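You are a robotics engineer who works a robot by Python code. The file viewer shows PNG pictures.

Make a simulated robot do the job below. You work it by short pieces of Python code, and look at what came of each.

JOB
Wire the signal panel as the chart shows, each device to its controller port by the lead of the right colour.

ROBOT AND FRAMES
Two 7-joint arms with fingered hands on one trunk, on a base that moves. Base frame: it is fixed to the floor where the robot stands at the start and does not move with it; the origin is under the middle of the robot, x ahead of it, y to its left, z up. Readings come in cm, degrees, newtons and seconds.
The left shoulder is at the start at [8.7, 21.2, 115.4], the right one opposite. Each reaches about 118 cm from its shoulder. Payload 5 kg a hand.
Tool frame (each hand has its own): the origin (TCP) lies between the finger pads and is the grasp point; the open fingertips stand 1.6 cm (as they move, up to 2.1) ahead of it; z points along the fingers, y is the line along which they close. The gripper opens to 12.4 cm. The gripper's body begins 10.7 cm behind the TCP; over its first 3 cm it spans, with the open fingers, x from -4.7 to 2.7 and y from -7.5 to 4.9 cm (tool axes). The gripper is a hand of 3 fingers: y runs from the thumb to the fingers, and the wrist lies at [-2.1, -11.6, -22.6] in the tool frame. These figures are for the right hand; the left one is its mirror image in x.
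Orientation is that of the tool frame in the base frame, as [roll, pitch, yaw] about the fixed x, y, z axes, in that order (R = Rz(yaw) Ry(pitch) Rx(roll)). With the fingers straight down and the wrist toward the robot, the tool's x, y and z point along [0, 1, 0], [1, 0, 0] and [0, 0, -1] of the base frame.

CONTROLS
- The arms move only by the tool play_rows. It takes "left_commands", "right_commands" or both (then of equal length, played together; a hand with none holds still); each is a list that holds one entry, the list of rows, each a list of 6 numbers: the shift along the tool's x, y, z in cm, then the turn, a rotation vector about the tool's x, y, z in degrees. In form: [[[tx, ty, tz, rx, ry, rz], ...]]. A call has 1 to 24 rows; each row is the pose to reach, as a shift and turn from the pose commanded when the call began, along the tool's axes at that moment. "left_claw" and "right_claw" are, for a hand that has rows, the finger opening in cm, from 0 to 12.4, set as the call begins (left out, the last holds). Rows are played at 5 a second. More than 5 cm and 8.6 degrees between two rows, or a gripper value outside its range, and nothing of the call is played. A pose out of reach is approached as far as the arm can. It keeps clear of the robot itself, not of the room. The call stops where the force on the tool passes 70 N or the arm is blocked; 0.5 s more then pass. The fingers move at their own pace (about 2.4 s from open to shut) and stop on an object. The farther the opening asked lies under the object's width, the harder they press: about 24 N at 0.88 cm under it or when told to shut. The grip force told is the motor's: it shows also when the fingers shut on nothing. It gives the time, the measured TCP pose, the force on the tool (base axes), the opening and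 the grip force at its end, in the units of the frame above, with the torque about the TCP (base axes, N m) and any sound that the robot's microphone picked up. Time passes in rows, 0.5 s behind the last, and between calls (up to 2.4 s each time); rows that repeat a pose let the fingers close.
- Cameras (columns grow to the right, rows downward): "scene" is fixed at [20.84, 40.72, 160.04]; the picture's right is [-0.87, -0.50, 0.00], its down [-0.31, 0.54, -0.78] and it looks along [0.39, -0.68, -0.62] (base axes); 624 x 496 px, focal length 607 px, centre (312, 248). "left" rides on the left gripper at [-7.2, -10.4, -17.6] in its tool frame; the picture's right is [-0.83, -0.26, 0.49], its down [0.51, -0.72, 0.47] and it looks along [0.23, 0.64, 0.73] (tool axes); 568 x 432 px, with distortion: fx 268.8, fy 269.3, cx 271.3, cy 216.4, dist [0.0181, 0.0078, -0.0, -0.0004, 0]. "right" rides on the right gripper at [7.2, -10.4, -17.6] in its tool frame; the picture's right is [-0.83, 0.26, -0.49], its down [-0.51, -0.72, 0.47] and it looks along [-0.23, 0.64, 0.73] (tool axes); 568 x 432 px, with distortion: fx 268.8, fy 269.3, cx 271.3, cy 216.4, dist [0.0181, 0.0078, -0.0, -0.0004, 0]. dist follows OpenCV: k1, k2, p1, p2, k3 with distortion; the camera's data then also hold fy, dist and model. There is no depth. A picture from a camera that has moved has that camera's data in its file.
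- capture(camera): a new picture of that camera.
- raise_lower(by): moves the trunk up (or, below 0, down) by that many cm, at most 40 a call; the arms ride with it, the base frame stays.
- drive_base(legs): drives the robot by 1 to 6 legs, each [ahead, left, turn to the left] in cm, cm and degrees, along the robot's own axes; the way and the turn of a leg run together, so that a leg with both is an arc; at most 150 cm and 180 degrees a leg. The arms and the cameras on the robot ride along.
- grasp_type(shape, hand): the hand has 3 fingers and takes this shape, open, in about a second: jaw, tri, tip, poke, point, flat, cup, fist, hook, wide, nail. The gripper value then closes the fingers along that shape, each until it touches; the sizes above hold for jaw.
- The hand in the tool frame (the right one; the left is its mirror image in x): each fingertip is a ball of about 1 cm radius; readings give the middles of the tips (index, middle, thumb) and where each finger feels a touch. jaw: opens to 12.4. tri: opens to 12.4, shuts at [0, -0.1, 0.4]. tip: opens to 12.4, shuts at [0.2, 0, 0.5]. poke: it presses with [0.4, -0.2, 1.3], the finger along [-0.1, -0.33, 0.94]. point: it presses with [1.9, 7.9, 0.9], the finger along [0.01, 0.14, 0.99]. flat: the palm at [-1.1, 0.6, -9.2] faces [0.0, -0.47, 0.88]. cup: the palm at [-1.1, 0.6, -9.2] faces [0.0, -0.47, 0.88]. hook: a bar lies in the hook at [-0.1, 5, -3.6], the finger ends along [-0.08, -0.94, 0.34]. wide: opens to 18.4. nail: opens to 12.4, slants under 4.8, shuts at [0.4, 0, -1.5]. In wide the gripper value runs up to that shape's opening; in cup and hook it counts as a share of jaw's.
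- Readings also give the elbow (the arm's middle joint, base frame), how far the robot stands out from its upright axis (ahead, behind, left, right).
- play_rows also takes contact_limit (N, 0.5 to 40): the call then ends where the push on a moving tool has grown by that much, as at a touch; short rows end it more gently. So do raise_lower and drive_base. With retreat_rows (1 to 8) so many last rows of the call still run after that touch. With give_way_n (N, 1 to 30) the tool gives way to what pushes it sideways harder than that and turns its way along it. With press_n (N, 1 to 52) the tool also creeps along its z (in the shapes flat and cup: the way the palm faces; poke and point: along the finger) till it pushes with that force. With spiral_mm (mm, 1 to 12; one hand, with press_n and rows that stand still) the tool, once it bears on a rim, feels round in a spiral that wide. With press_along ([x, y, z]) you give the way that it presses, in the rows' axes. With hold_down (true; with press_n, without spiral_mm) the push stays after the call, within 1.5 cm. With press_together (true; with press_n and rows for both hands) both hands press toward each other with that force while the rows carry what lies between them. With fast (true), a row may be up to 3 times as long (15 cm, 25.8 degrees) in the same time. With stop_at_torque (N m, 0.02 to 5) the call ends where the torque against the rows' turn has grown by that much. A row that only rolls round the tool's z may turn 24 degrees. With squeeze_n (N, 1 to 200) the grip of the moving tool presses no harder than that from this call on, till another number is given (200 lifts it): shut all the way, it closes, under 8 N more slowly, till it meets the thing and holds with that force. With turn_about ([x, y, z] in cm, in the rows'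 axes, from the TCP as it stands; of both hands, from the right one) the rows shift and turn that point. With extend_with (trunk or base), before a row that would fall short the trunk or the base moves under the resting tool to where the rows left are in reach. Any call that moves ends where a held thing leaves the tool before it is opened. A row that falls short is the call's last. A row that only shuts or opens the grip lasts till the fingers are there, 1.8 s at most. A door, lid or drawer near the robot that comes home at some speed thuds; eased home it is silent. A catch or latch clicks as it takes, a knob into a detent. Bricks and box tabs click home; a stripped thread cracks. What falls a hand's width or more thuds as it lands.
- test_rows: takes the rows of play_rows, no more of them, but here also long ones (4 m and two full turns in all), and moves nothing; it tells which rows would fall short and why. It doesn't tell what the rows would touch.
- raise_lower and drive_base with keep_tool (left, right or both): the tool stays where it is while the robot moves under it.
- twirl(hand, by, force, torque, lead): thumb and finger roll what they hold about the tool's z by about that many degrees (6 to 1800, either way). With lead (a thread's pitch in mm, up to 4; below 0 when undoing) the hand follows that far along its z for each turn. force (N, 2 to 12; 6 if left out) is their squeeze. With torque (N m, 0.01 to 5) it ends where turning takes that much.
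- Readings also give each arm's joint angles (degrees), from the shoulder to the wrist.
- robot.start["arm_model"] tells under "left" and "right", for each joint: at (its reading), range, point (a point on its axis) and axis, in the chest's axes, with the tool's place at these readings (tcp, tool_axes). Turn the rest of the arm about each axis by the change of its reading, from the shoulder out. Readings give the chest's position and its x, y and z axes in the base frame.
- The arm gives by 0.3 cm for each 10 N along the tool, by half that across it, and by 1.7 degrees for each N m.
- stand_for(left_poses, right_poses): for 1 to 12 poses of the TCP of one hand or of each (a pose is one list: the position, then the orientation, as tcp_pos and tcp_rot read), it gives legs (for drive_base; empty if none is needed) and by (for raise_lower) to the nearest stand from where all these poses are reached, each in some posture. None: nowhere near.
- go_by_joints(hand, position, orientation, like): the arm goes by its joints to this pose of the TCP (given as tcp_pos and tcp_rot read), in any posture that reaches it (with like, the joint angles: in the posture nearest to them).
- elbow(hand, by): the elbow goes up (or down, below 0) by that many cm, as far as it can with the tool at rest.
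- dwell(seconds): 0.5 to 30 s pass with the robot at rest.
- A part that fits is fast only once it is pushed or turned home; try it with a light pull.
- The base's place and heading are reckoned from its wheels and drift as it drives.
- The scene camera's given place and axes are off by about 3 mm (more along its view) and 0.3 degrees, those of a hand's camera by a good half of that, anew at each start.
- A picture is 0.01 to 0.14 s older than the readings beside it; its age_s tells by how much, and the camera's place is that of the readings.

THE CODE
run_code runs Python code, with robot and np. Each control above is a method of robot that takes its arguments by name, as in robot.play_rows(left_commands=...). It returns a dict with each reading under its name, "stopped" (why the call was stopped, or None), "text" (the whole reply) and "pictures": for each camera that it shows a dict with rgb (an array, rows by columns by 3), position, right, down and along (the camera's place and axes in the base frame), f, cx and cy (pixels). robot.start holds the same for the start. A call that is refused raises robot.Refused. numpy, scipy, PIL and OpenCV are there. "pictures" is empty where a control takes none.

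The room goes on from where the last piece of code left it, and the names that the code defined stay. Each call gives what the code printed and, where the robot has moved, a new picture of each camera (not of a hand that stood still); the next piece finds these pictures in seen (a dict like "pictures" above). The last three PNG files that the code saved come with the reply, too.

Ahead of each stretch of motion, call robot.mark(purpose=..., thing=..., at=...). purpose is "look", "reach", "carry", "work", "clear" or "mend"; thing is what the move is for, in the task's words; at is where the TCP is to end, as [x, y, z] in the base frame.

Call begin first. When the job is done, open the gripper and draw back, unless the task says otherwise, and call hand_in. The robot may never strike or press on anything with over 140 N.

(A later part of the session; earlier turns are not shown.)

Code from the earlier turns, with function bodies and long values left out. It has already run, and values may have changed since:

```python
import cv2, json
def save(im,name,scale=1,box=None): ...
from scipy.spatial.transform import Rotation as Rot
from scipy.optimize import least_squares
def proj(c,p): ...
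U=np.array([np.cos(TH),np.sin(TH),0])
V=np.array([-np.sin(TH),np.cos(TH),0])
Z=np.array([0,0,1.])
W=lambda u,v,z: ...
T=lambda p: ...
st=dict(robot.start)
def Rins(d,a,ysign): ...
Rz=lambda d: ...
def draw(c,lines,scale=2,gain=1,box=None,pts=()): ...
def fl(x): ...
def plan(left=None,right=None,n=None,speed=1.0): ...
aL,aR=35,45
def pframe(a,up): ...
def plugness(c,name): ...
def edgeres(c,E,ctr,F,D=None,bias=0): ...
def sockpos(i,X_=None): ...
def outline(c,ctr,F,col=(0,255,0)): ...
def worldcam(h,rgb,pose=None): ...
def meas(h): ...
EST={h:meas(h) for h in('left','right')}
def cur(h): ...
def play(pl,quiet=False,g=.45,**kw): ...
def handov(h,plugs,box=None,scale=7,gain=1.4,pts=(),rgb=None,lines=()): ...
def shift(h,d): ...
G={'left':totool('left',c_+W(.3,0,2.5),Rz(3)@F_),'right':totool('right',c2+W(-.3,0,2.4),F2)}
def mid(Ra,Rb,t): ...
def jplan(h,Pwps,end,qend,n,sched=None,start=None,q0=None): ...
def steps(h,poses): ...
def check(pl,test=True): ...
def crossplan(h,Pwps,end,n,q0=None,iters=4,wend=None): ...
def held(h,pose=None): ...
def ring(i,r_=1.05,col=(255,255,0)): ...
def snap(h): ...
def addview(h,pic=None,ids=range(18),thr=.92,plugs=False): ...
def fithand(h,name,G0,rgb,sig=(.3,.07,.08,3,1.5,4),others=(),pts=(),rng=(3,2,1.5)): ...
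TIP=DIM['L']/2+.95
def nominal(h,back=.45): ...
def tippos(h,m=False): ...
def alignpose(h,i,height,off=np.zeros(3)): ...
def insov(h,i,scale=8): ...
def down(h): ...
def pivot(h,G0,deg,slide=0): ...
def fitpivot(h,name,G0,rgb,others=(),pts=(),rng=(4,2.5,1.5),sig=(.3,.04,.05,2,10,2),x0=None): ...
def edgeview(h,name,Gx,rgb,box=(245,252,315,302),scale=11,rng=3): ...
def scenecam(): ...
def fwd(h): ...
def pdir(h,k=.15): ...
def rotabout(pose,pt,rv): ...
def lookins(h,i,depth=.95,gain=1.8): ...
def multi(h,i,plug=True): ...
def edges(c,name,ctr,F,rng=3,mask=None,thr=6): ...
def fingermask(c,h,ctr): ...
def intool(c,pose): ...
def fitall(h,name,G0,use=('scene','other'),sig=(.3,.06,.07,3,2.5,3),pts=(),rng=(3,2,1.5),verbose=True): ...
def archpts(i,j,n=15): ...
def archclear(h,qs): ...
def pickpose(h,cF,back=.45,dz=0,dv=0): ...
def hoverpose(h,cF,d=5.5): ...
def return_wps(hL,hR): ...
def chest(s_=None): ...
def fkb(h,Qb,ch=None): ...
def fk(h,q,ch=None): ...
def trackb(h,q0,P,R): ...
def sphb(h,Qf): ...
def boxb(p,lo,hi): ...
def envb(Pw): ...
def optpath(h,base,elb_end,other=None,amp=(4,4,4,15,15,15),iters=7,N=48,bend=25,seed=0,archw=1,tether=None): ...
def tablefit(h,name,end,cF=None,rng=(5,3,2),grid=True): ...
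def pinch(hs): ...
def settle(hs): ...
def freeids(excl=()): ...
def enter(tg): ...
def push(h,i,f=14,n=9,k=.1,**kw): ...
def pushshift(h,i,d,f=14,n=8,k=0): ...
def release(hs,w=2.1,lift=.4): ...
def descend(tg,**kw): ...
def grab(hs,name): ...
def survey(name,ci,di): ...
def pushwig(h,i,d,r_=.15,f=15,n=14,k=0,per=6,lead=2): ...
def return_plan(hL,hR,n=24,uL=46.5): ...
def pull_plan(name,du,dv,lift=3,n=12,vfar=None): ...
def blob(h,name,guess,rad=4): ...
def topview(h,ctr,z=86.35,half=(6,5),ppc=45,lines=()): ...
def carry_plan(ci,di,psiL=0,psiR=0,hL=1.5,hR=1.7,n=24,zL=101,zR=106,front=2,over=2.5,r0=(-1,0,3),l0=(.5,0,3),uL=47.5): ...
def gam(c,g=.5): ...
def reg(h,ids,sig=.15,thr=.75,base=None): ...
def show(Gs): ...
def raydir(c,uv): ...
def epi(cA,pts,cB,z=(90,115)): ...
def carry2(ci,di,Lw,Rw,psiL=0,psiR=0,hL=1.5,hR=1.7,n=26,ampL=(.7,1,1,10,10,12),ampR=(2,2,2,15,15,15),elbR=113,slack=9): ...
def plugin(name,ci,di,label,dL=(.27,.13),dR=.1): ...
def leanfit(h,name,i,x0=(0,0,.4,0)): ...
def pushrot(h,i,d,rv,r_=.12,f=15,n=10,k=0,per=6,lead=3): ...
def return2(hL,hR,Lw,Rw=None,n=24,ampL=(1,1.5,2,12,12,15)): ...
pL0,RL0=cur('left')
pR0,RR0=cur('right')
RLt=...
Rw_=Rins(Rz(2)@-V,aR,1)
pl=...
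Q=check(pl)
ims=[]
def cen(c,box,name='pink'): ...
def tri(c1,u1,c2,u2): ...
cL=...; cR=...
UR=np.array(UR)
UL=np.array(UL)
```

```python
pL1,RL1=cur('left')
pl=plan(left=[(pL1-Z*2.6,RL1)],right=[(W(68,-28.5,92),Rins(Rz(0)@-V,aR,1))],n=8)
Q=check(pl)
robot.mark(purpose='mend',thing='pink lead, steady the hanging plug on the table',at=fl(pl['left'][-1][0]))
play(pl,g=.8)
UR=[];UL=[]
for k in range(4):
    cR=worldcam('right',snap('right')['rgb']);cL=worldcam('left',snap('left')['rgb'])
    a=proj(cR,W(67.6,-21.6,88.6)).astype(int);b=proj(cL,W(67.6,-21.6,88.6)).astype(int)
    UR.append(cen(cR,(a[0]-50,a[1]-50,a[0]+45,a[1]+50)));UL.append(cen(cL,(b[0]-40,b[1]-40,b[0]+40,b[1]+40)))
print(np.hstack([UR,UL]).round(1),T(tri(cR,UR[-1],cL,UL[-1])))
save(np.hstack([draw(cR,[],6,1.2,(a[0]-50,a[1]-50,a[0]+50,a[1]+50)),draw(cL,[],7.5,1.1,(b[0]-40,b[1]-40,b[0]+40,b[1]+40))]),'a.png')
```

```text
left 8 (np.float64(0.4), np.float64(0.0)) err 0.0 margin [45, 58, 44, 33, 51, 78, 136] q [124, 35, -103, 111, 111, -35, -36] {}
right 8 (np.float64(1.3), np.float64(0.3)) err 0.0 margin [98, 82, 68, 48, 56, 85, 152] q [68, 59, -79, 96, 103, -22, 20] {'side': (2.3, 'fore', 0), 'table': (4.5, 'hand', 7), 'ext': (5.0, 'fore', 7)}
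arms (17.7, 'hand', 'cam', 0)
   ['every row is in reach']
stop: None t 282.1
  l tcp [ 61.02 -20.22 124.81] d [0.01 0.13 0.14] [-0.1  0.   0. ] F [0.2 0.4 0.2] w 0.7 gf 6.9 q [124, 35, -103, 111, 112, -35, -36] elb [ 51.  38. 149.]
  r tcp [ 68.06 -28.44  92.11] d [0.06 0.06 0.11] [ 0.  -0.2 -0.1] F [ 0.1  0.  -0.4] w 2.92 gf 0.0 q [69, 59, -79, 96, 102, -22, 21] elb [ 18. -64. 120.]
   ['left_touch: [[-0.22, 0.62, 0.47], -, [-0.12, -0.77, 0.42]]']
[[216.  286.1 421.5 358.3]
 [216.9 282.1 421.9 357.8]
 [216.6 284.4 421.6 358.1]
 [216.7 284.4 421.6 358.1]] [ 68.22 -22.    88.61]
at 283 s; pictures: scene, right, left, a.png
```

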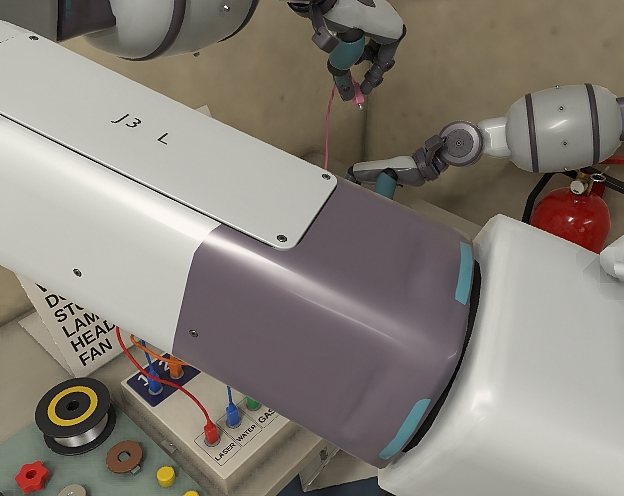

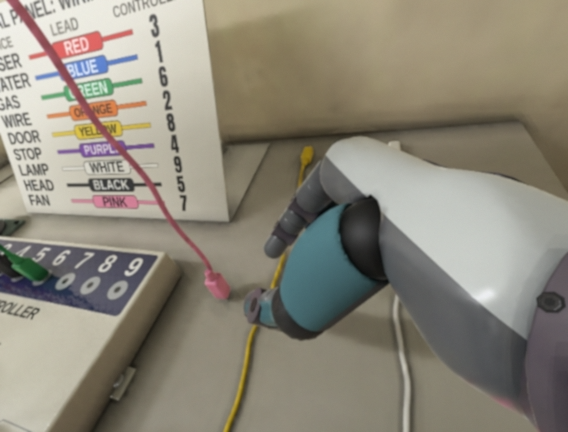

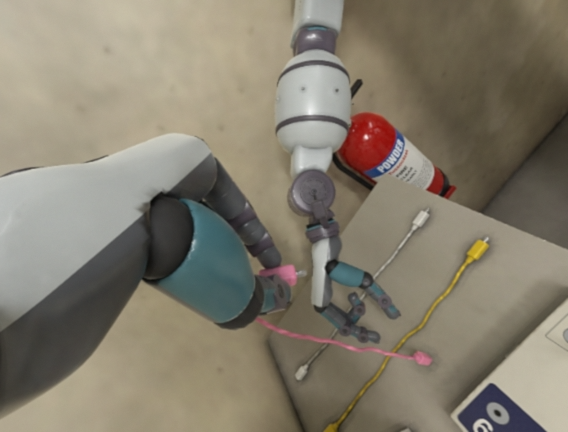

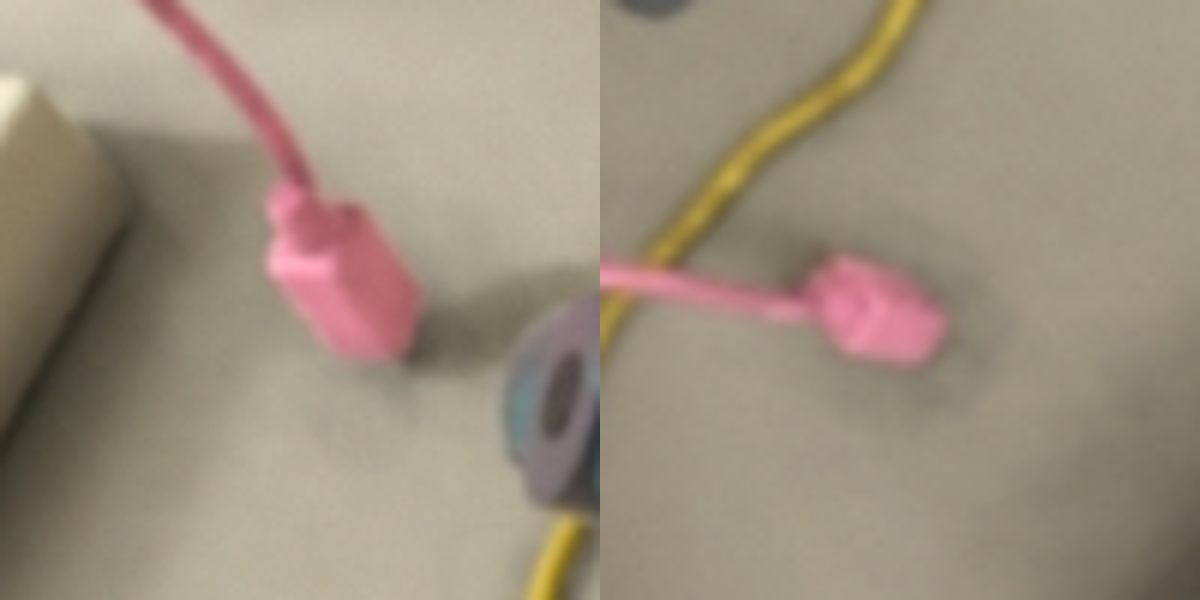

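```python
reg('right',[6,7,8])
def standfit(name,c0,yaws=(-30,0,30)):
    cR=worldcam('right',snap('right')['rgb']);cL=worldcam('left',snap('left')['rgb']);cams=[cR,cL];best=None
    for y0 in yaws:
        F0=Rz(y0)@pframe(-Z,-V)
        def P(x,k=0):return c0+x[:3]+(x[6:9] if k else 0),Rot.from_rotvec(np.radians(x[3:6])).as_matrix()@F0
        x=np.zeros(9);S_=np.array([1,1,1,12,12,25,.25,.25,.25])
        for r_ in(5,4,3,2,1.5):
            Es=[edges(c,name,*P(x,k),rng=r_ if k==0 else min(r_,3),mask=None,thr=4) for k,c in enumerate(cams)]
            def res(x):
                r=[edgeres(c,E,*P(x,k))/.6 for k,(c,E) in enumerate(zip(cams,Es)) if len(E)];p,F=P(x)
                return np.concatenate([np.sign(a)*np.sqrt(2*np.log1p(a*a/2)) for a in r]+[x/S_,[((p+F[:,0]*TIP)[2]-86.1)/.1]])
            f=least_squares(res,x,x_scale=S_);x=f.x
        p,F=P(x);sd=np.sqrt(np.diag(np.linalg.inv(f.jac.T@f.jac)))
        print(y0,'ctr',T(p),'axis',T(F[:,0]),'face',T(F[:,2]),'off',x[6:].round(2),'sd',sd[:6].round(2),[len(E) for E in Es],np.sqrt(np.mean(f.fun**2)).round(2))
        sc=np.mean(f.fun**2)
        if best is None or sc<best[0]:best=(sc,P(x),P(x,1))
    a=proj(cR,best[1][0]).astype(int);b=proj(cL,best[2][0]).astype(int)
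    save(np.hstack([draw(cR,outline(cR,*best[1]),10,1.2,(a[0]-30,a[1]-30,a[0]+30,a[1]+30)),draw(cL,outline(cL,*best[2]),15,1.1,(b[0]-20,b[1]-20,b[0]+20,b[1]+20))]),'a.png')
    return best[1]
sP=standfit('pink',W(68.22,-22.0,88.45))
```

```text
right sockets [6, 7, 8] hand err [-0.03  0.04  0.01] [ 0.    0.   -0.05] res 0.5
-30 ctr [ 68.13 -22.02  88.49] axis [-0.01 -0.01 -1.  ] face [ 0.03 -1.    0.01] off [ 0.13 -0.03 -0.  ] sd [0.06 0.05 0.09 0.58 0.82 2.4 ] [53, 28] 0.54
0 ctr [ 68.15 -22.    88.46] axis [-0.   -0.03 -1.  ] face [ 0.14 -0.99  0.03] off [ 0.12 -0.07  0.01] sd [0.06 0.05 0.09 0.74 0.84 2.87] [52, 28] 0.55
30 ctr [ 68.14 -22.02  88.49] axis [ 0.01 -0.02 -1.  ] face [ 0.06 -1.    0.02] off [ 0.12 -0.03 -0.02] sd [0.06 0.05 0.09 0.77 0.64 2.48] [55, 27] 0.59
at 283 s; pictures: a.png
```

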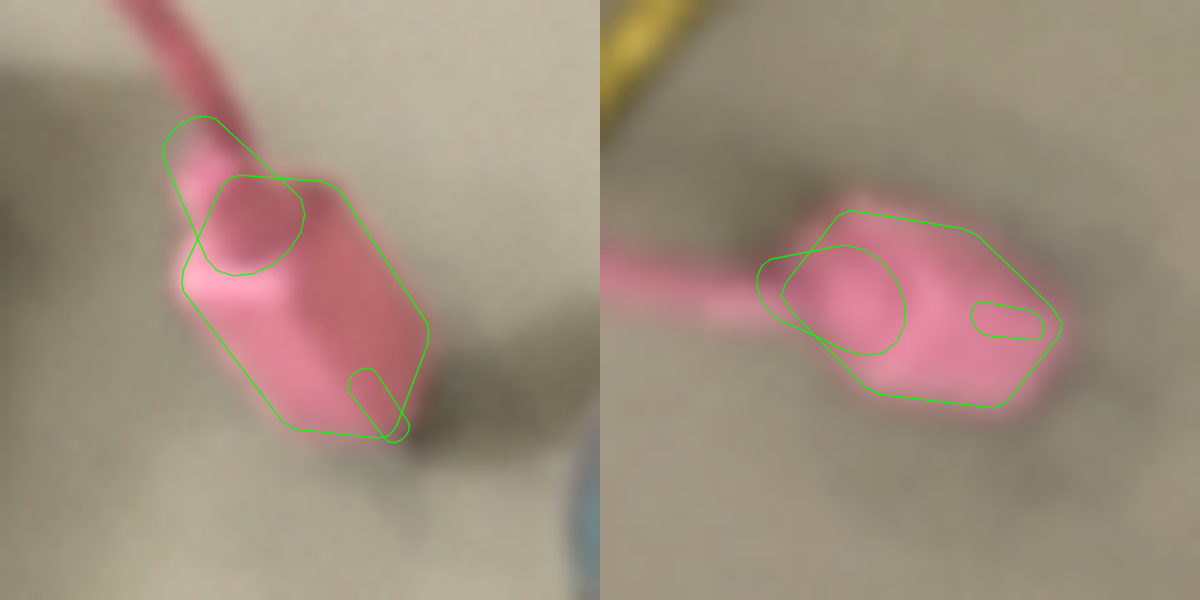

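```python
ctr=W(68.14,-22.02,88.48);Fs=Rz(3)@pframe(-Z,-V)
g0,Fg0=nominal('right',.45);dn=-Fg0[:,2];g0=g0-dn*.44
Rg=Rins(-V,aR,1);pg=ctr-Rg@g0;print(T(pg),T(Rg@Fg0[:,0]),T(Rg@Fg0[:,2]))
pl=plan(right=[(pg-V*3+Z*.9,Rg),(pg,Rg)],n=7);pl['right']+=[pl['right'][-1]];check(pl)
robot.mark(purpose='mend',thing='pink lead, take the far plug again',at=fl(pg))
r=play(pl,g=.4,contact_limit=5)
G['right']=fithand('right','pink',(g0,Fg0),snap('right')['rgb'],sig=(.15,.3,.3,6,3,3),rng=(4,3,2))
save(handov('right',[held('right'),(cur('right')[0]+cur('right')[1]@g0,cur('right')[1]@Fg0)],box=(225,235,305,315),scale=7),'a.png')
```

```text
[ 68.21 -22.56  89.12] [ 0. -0. -1.] [ 0. -1.  0.]
right 8 (np.float64(1.2), np.float64(0.1)) err 0.0 margin [100, 77, 62, 47, 62, 94, 137] q [70, 54, -85, 97, 88, -17, 35] {'side': (3.1, 'up', 0), 'table': (1.6, 'hand', 6), 'ext': (4.6, 'fore', 2)}
arms (17.0, 'hand', 'cam', 6)
   ['every row is in reach']
stop: None t 285.8
  r tcp [ 68.43 -22.54  89.12] d [ 0.22  0.02 -0.  ] [-0.1 -0.1 -0. ] F [ 0.4  0.7 -0.5] w 2.92 gf 0.0 q [70, 54, -85, 97, 88, -17, 35] elb [ 21. -62. 119.]
   ['left_touch: [[-0.26, 0.62, 0.43], -, [-0.08, -0.72, 0.44]]']
right fit [-0.05  0.07 -0.19  4.15  0.65  0.32] n [37] rms 0.58
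at 286 s; pictures: scene, right, a.png
```

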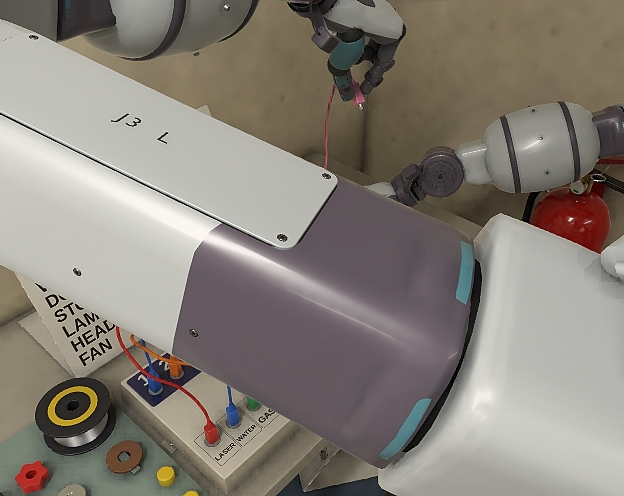

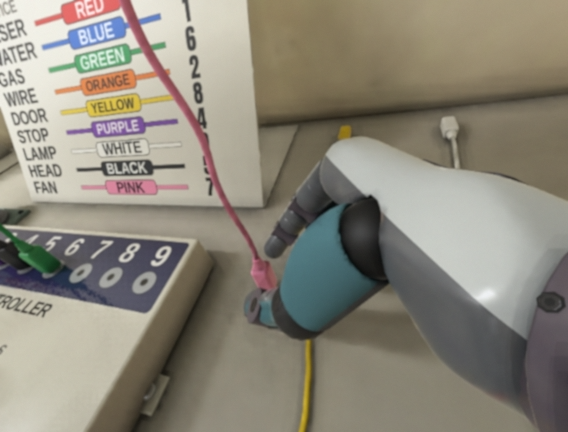

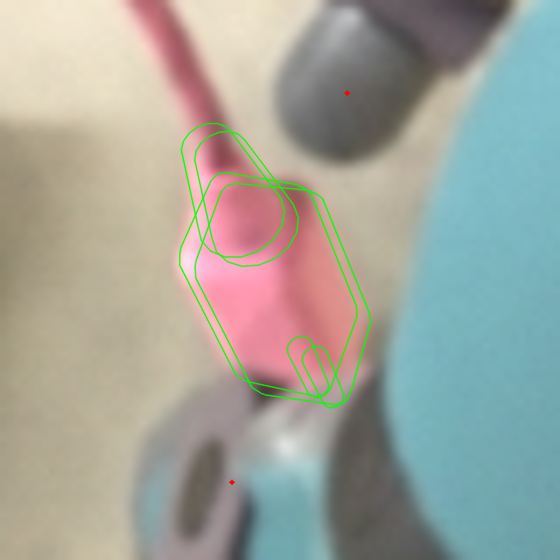

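```python
ps=[shift('right',V*.17)]*6
r=play({'right':ps},g=.3,squeeze_n=14,right_claw=0)
print(st['right_fingertips'][::2])
G['right']=fithand('right','pink',(g0,Fg0),snap('right')['rgb'],sig=(.15,.07,.2,4,2,3),rng=(3,2,1.5))
save(handov('right',[held('right')],box=(225,235,305,315),scale=7),'a.png')
```

```text
stop: None t 287.5
  r tcp [ 68.32 -22.42  89.02] d [ 0.02 -0.04 -0.1 ] [-0.1 -0.1 -0. ] F [-0.5  0.3  0.3] w 0.83 gf 13.9 q [70, 54, -85, 97, 88, -17, 36] elb [ 21. -61. 119.]
   ['left_mean force: [0.04, 0.15, -0.2]', 'left_touch: [[-0.27, 0.58, 0.53], -, [-0.17, -0.82, 0.4]]', 'right_mean force: [-0.06, -0.12, -0.1]', 'right_touch: [[0.16, 0.9, 0.33], -, [0.02, -0.65, 0.39]]']
[[0.32, 1.44, 0.49], [-0.07, -1.43, 0.29]]
right fit [-0.27  0.1   0.19 -0.84 -0.97  0.65] n [36] rms 0.74
at 287 s; pictures: scene, right, a.png
```

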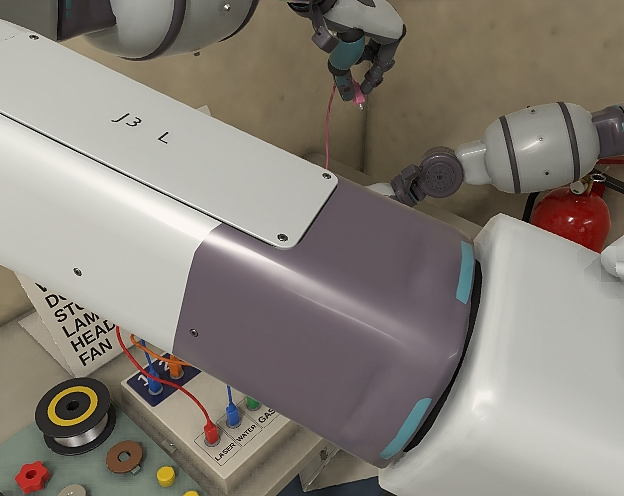

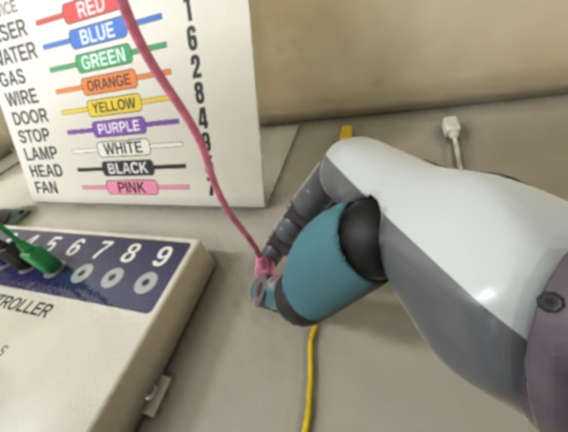

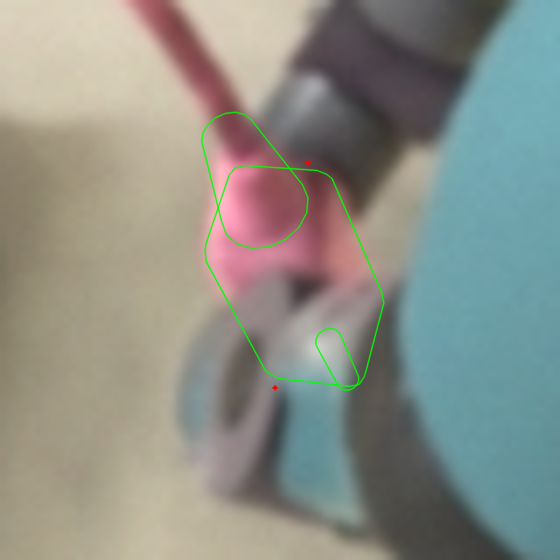

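```python
def survey(name,ci,di,G0=None):
    reg('left',[i for i in freeids() if i>=9 and abs(i-di)<=2],thr=.85)
    G['left'],e=fitall('left',name,G['left'],use=('scene',),sig=(.15,.05,.05,2,2,1.5));EST['left']=(cur('left')[0]+e*.5,cur('left')[1])
    reg('right',freeids([ci,di]))
    G['right'],e=fitall('right',name,G0 or nominal('right',.5),sig=(.3,.06,.06 if G0 is None else .15,3,2,2.5));EST['right']=(cur('right')[0]+e,cur('right')[1])
    for h,i in(('left',di),('right',ci)):print(h,'tip',T(tippos(h)-sockpos(i)),'axis',T(held(h)[1][:,0]),'est-meas',T(cur(h)[0]-meas(h)[0]))
    a=multi('left',di)[:518,:1036];b=multi('right',ci)[:518];w=max(a.shape[1],b.shape[1])
    save(np.vstack([np.pad(x,((0,0),(0,w-x.shape[1]),(0,0))) for x in(a,b)]),'a.png',.8)
G['right']=((G['right'][0]+g0)/2,Fg0)
pl=carry2(6,17,[(55,-18.5,115,.35,0),(50,-15,103,.8,0),(50.4,-12.9,97.3,.97,0)],
 [(69,-22.3,93.5,.1,0),(69,-17,98.5,.5,0),(66.8,-8,98,.95,0)],psiR=18,n=18,slack=0,ampL=(1.5,1.5,1.5,8,8,8),ampR=(1.5,1,1,8,8,8))
```

```text
left cost 8 arch 3.6 hard 26.4 elbow z [150.0, 151.0, 139.0, 128.0, 121.0] q6 [-33.0, -23.0, -40.0, -63.0, -70.0] bump [ 0.  0. -0. -1.  1. -6.]
right cost 21 arch 3.0 hard 3.9 elbow z [119.0, 121.0, 122.0, 121.0, 119.0] q6 [-17.0, -30.0, -34.0, -29.0, -26.0] bump [ 0.  0. -0. -3.  4.  4.]
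gap [35, 31, 26, 22, 21, 20, 18, 17, 16]
left [[60, -20, 123], [57, -19, 119], [55, -18, 115], [53, -18, 112], [52, -16, 108], [50, -15, 104], [50, -14, 100], [51, -13, 97], [52, -12, 95]]
right [[69, -22, 91], [69, -22, 94], [69, -20, 97], [70, -17, 98], [69, -14, 98], [68, -11, 98], [67, -8, 98], [66, -6, 96], [66, -5, 95]]
q4 [116. 122. 127. 133. 137. 140. 139. 137. 134.]
left 18 (np.float64(2.2), np.float64(3.8)) err 0.0 margin [41, 57, 31, 4, 55, 44, 139] q [84, 35, -115, 134, -13, -70, 28] {'panel': (3.4, 'hand', 17)}
right 18 (np.float64(1.6), np.float64(2.9)) err 0.0 margin [91, 66, 61, 42, 64, 80, 137] q [76, 43, -86, 101, 89, -26, 33] {'side': (4.7, 'up', 1), 'table': (2.2, 'hand', 0), 'panel': (3.4, 'hand', 17), 'ext': (5.6, 'fore', 0)}
arms (8.0, 'hand', 'cam', 5)
   ['every row is in reach']
at 287 s; pictures: scene
```

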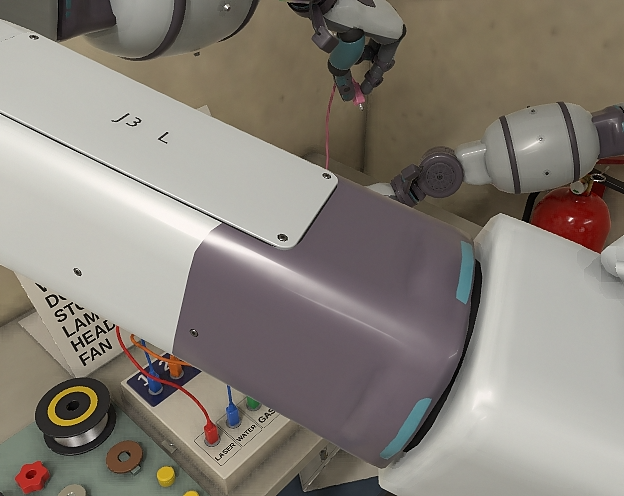

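```python
robot.mark(purpose='carry',thing='pink lead to FAN and port 7',at=fl(pl['left'][-1][0]))
r=play(pl,g=.8)
if not r['stopped']:survey('pink',6,17,G0=G['right'])
```

```text
stop: None t 292.3
  l tcp [ 52.13 -12.35  94.63] d [-0.08 -0.    0.04] [-0.   0.1 -0.1] F [-0.8 -0.3  0.4] w 0.53 gf 6.2 q [82, 36, -113, 134, -13, -69, 26] elb [ 50.  40. 120.]
  r tcp [65.8  -5.11 95.45] d [0.03 0.06 0.88] [ 0.3 -0.4 -0.4] F [ 0.9  1.6 20.8] w 0.49 gf 9.9 q [75, 43, -86, 101, 89, -26, 33] elb [ 29. -56. 118.]
   ['left_touch: [[-0.21, 0.59, 0.6], -, [-0.16, -0.74, 0.44]]', 'right_touch: [[-0.07, 0.55, 0.74], -, [-0.08, -0.08, 0.58]]']
left sockets [15, 17] hand err [ 0.04  0.03 -0.07] [ 0.06 -0.   -0.02] res 0.5
left fit [ 0.   -0.04 -0.03 -0.8  -0.7  -0.61] sd [1.8 1.6 1.1] hand err [0.06 0.03 0.01] n [40, 13] rms 0.64
right sockets [8, 13] hand err [-0.13  0.04  0.11] [ 0.05  0.08 -0.06] res 0.8
right fit [-0.38 -0.02 -0.07 -0.68  0.68  2.05] sd [2.9 1.6 2.1] hand err [ 0.03 -0.05  0.03] n [5, 3, 2] rms 0.65
left tip [-0.    0.13  1.45] axis [-0.01  0.01 -1.  ] est-meas [ 0.09  0.04 -0.07]
right tip [-0.03  0.17  2.93] axis [ 0.03  0.03 -1.  ] est-meas [-0.1  -0.02 -0.04]
at 292 s; pictures: scene, right, left, a.png
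```

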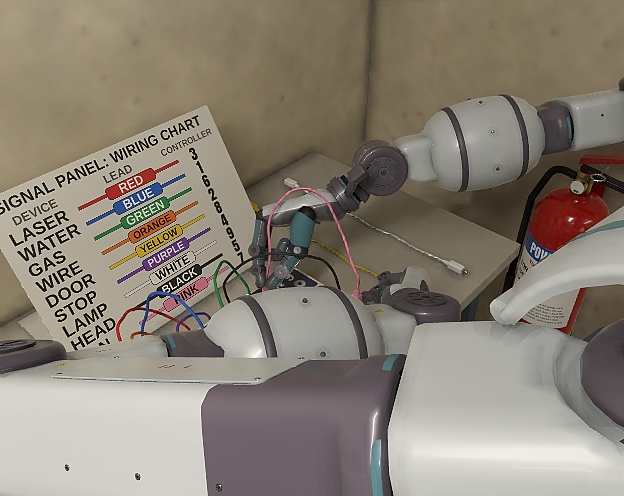

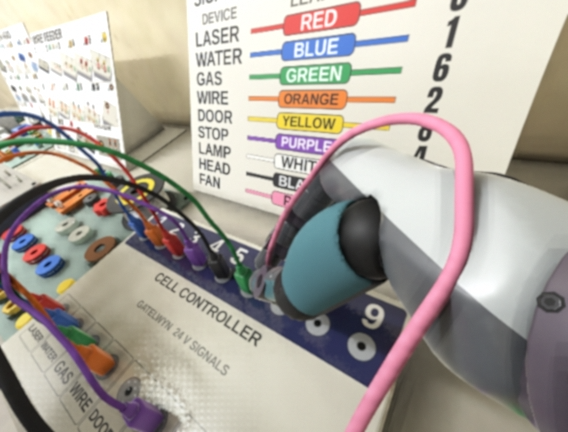

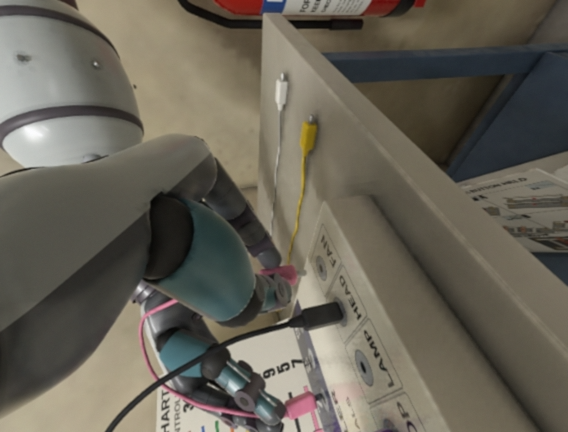

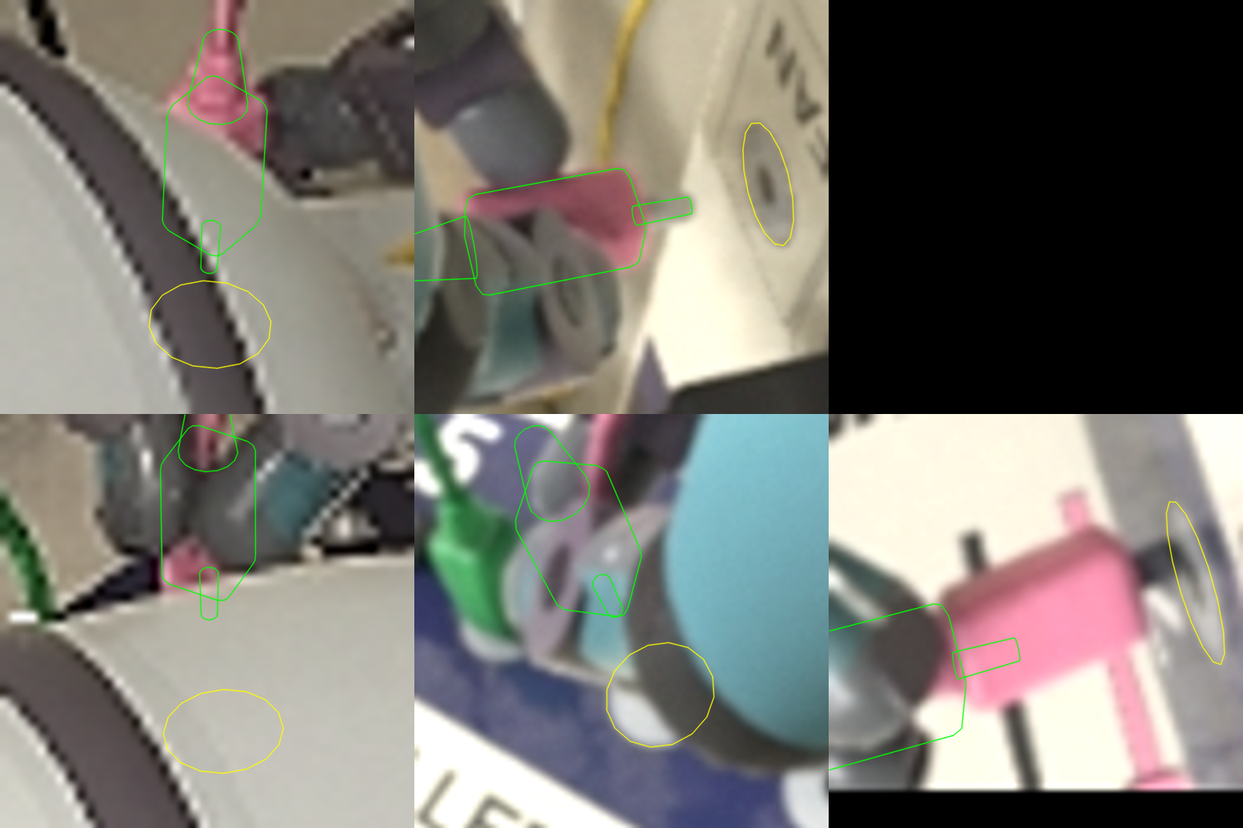

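```python
cL=worldcam('left',snap('left')['rgb']);cR=worldcam('right',snap('right')['rgb']);cS=scenecam()
upF=pframe(-Z,-fwd('right'));ctr=sockpos(6)+Z*(TIP-.3)
a=proj(cL,sockpos(6)+Z*2.5);b=(a[0]-40,a[1]-28,a[0]+35,a[1]+24)
A=np.hstack([draw(cL,outline(cL,ctr,upF)+ring(6)+ring(6,.3),10,1.1,b),draw(cL,[],10,1.1,b)])
a=proj(cS,sockpos(6)+Z*4);b=(a[0]-25,a[1]-30,a[0]+25,a[1]+22);a2=proj(cR,sockpos(6)+Z*3);b2=(a2[0]-45,a2[1]-50,a2[0]+55,a2[1]+30)
B=np.hstack([draw(cS,outline(cS,ctr,upF)+ring(6),12,1.2,b)[:600,:600],np.pad(draw(cR,outline(cR,ctr,upF)+ring(6),7.5,1.2,b2)[:600,:750],((0,0),(0,0),(0,0)))])
w=max(A.shape[1],B.shape[1]);save(np.vstack([np.pad(x,((0,0),(0,w-x.shape[1]),(0,0))) for x in(A,B)]),'a.png')
p,R=cur('right');print([T(p+R@np.array(t)-sockpos(6)).round(2) for t in st['right_fingertips'][::2]],st['right_fingertips'],st['right_torque'])
```

```text
[array([0.65, 0.49, 5.41]), array([-0.86, -0.36,  5.42])] [[0.46, 0.8, 0.46], [-1.22, -0.31, -6.7], [0.23, -0.9, 0.2]] [0.1, -0.06, -0.02]
at 292 s; pictures: a.png
```

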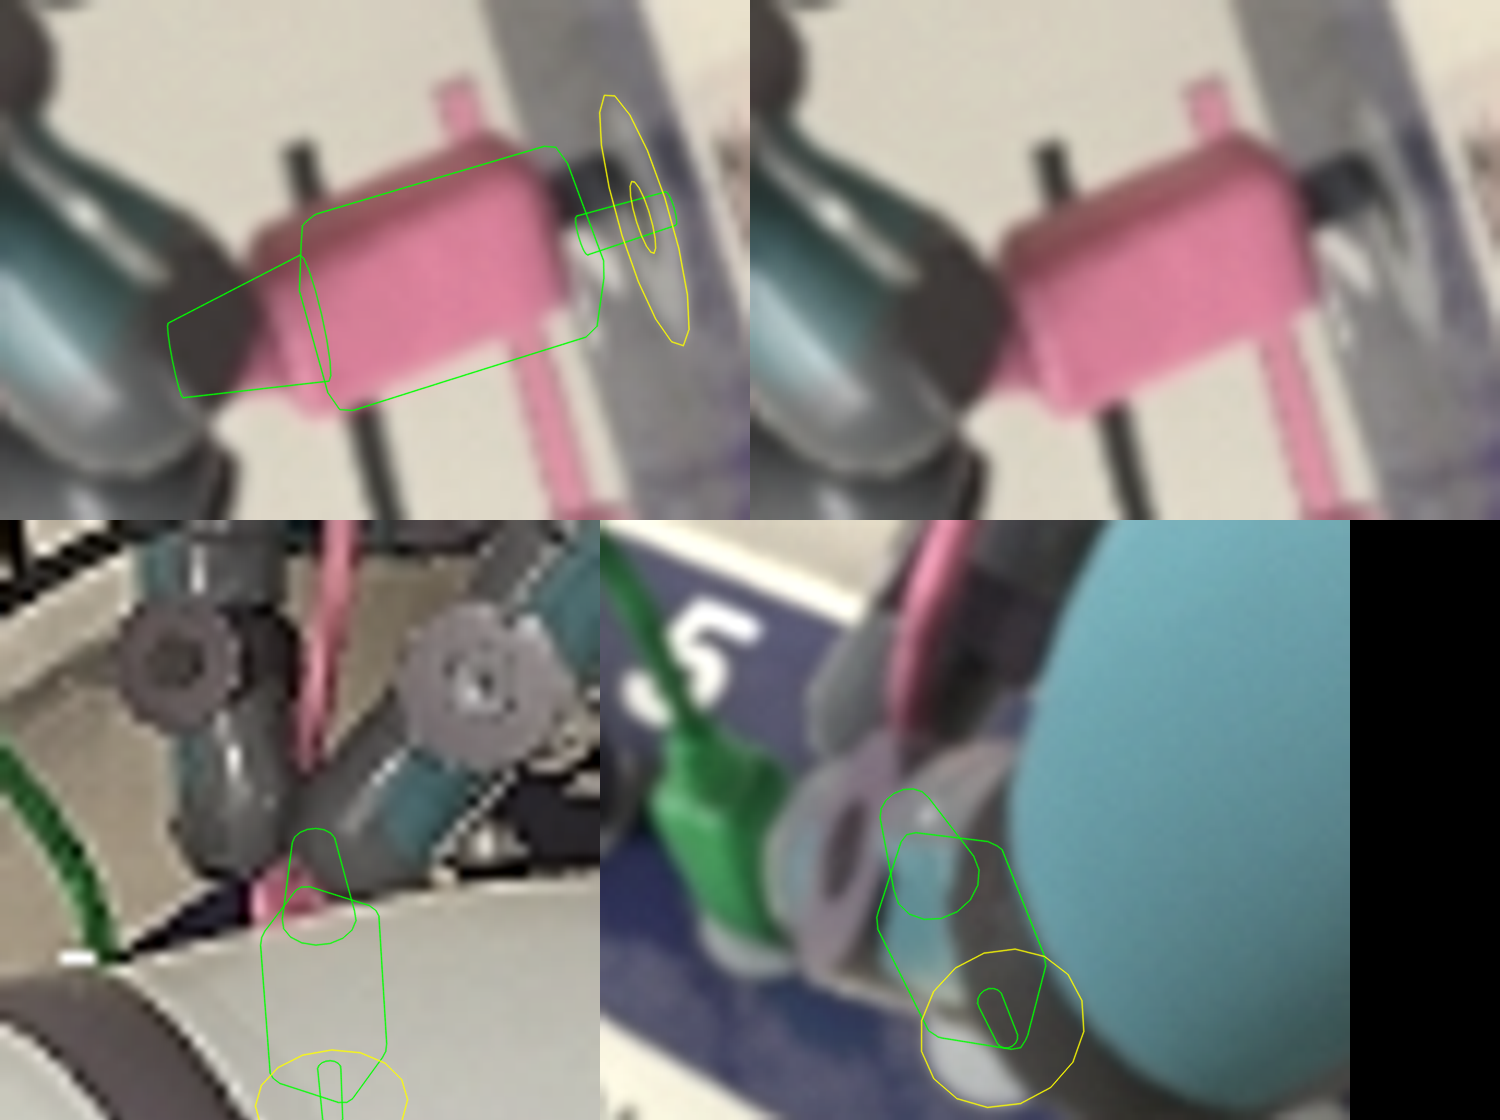

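```python
pc,Rc=pl['right'][-1];EST['right']=(pc,Rc);print(T(pc))
tg=pc+Z*1.65-U*.1
robot.mark(purpose='mend',thing='pink plug, lift its pin off the ring of port 7',at=fl(tg))
r=play({'right':[(pc+(tg-pc)*x,Rc) for x in(.35,.7,1,1)]},g=.4)
def look7(depth=-.25):
    cL=worldcam('left',snap('left')['rgb']);cR=worldcam('right',snap('right')['rgb']);cS=scenecam()
    upF=pframe(-Z,-fwd('right'));ctr=sockpos(6)+Z*(TIP-depth)
    a=proj(cL,sockpos(6)+Z*2.5);b=(a[0]-40,a[1]-28,a[0]+35,a[1]+24)
    A=np.hstack([draw(cL,outline(cL,ctr,upF)+ring(6)+ring(6,.3),10,1.1,b),draw(cL,[],10,1.1,b)])
    a=proj(cS,sockpos(6)+Z*4);b=(a[0]-25,a[1]-30,a[0]+25,a[1]+22);a2=proj(cR,sockpos(6)+Z*3);b2=(a2[0]-45,a2[1]-50,a2[0]+55,a2[1]+30)
    B=np.hstack([draw(cS,outline(cS,ctr,upF)+ring(6),12,1.2,b)[:600,:600],draw(cR,outline(cR,ctr,upF)+ring(6),7.5,1.2,b2)[:600,:750]])
    w=max(A.shape[1],B.shape[1]);save(np.vstack([np.pad(x,((0,0),(0,w-x.shape[1]),(0,0))) for x in(A,B)]),'a.png')
    p,R=cur('right');print([T(p+R@np.array(t)-sockpos(6)).round(2) for t in st['right_fingertips'][::2]],st['right_fingertips'])
look7()
```

```text
[65.77 -5.17 94.57]
stop: None t 294.4
  r tcp [65.61 -5.14 96.28] d [-0.06  0.03  0.06] [-0.1 -0.   0.1] F [ 0.4 -0.3 -0.7] w 0.0 gf 12.7 q [77, 43, -86, 102, 90, -27, 34] elb [ 30. -56. 119.]
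   ['left_touch: [[-0.26, 0.59, 0.67], -, [-0.09, -0.81, 0.44]]']
[array([0.66, 0.51, 6.2 ]), array([-0.9 , -0.38,  6.11])] [[0.46, 0.88, 0.49], [-1.2, -0.33, -7.08], [0.14, -0.88, 0.3]]
at 295 s; pictures: scene, right, a.png
```

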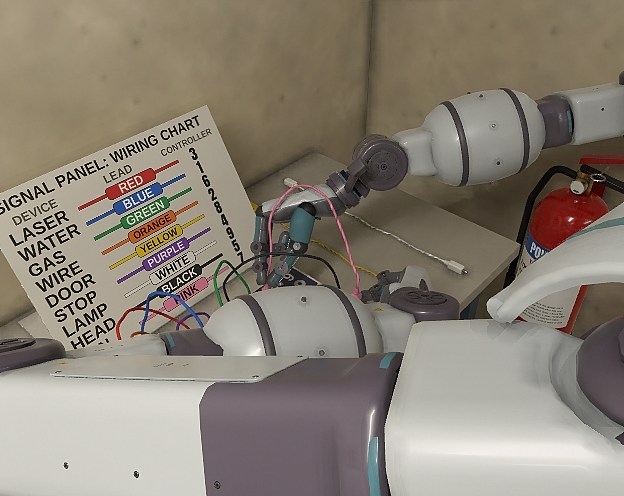

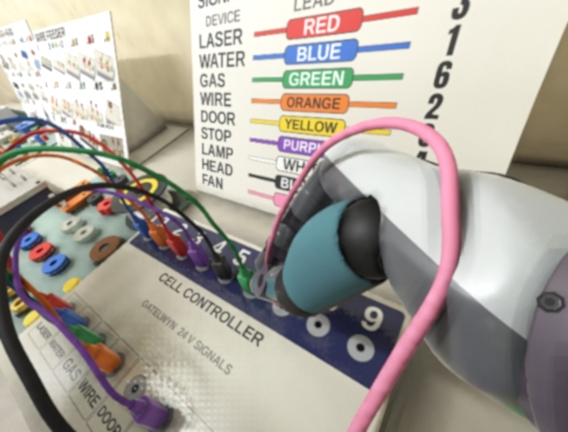

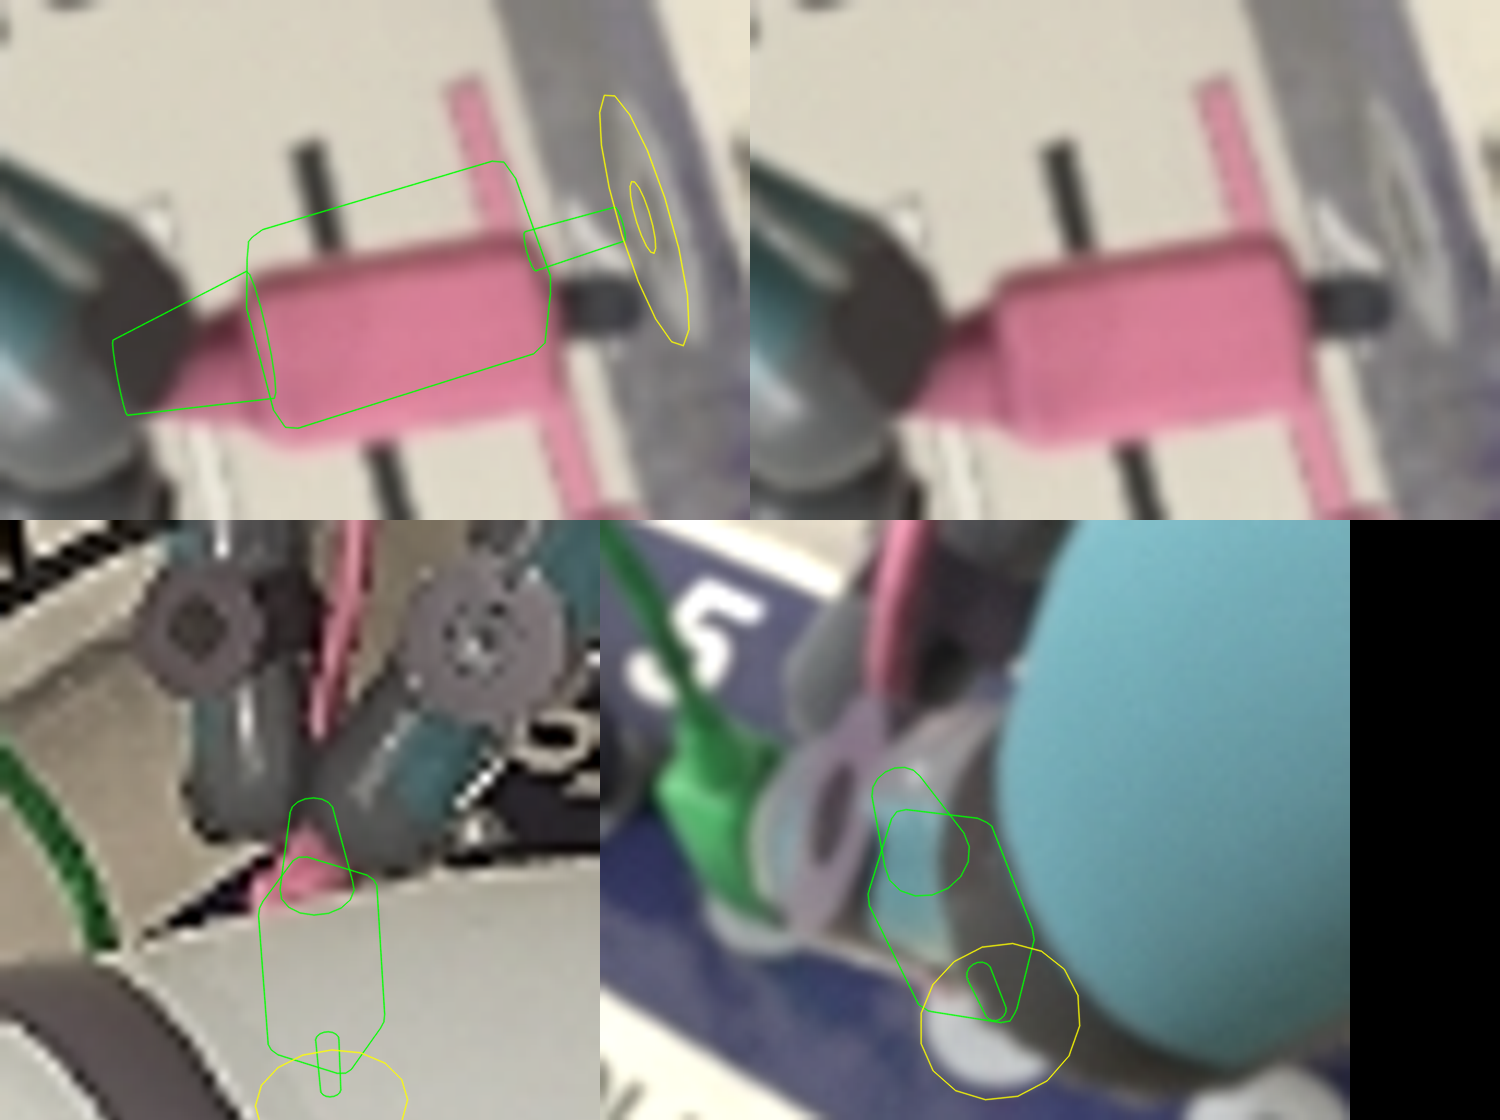

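```python
reg('right',[8,13,7])
def neckfit(x0=(0,.3,2.6,8,0,0),pts=()):
    cL=worldcam('left',snap('left')['rgb']);cR=worldcam('right',snap('right')['rgb']);cS=scenecam()
    p,R=cur('right');tp=[p+R@np.array(t) for t in st['right_fingertips'][::2]];tm=(tp[0]+tp[1])/2
    F0=pframe(-Z,-fwd('right'));o=sockpos(6)
    def P(x):return o+W(*x[:3]),Rot.from_rotvec(np.radians(W(*x[3:6]))).as_matrix()@F0
    x=np.array(x0,float);mL=fingermask(cL,'right',o+Z*3);mS=fingermask(cS,'right',o+Z*3)
    for r_ in(5,4,3,2,1.5):
        E=edges(cL,'pink',*P(x),rng=r_,mask=mL,thr=4)
        def res(x):
            a=edgeres(cL,E,*P(x))/.6;c,F=P(x);top=c-F[:,0]*2.9
            return np.r_[np.sign(a)*np.sqrt(2*np.log1p(a*a/2)),T(top-tm)[:2]/.25,x[3:]/[15,10,25]]
        f=least_squares(res,x,x_scale=[.1,.1,.1,2,2,2]);x=f.x
    sd=np.sqrt(np.diag(np.linalg.inv(f.jac.T@f.jac)));c,F=P(x)
    print('x',x.round(2),'sd',sd.round(2),len(E),np.sqrt(np.mean(f.fun**2)).round(2),'tip',T(c+F[:,0]*TIP-o),'top',T(c-F[:,0]*2.8-o),'tips mid',T(tm-o))
    a=proj(cL,o+Z*2.5);b=(a[0]-40,a[1]-28,a[0]+35,a[1]+32);a1=proj(cS,o+Z*4.5);b1=(a1[0]-15,a1[1]-15,a1[0]+15,a1[1]+15);a2=proj(cR,o+Z*1);b2=(a2[0]-22,a2[1]-20,a2[0]+18,a2[1]+20)
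    A=np.hstack([draw(cL,outline(cL,c,F)+ring(6)+ring(6,.3),8,1.1,b)[:470,:600],draw(cS,outline(cS,c,F),16,1.3,b1)[:470,:470]])
    B=np.hstack([draw(cR,outline(cR,c,F)+ring(6),13.4,1.5,b2)[:535,:535],draw(cR,[],13.4,1.5,b2)[:535,:535]])
    save(np.vstack([A,B]),'a.png');print(b2);return x,(c,F)
x,hp=neckfit()
```

```text
right sockets [8, 13, 7] hand err [-0.17 -0.03 -0.08] [-0.05 -0.02  0.15] res 1.1
x [ -0.36   0.29   2.62   6.07   3.13 -12.8 ] sd [0.28 0.02 0.06 0.25 4.51 2.02] 62 0.55 tip [-0.46  0.55  0.29] top [-0.25 -0.02  5.4 ] tips mid [-0.29  0.04  6.08]
(np.float64(258.02091980050085), np.float64(280.03153795193015), np.float64(298.02091980050085), np.float64(320.03153795193015))
at 296 s; pictures: a.png
```

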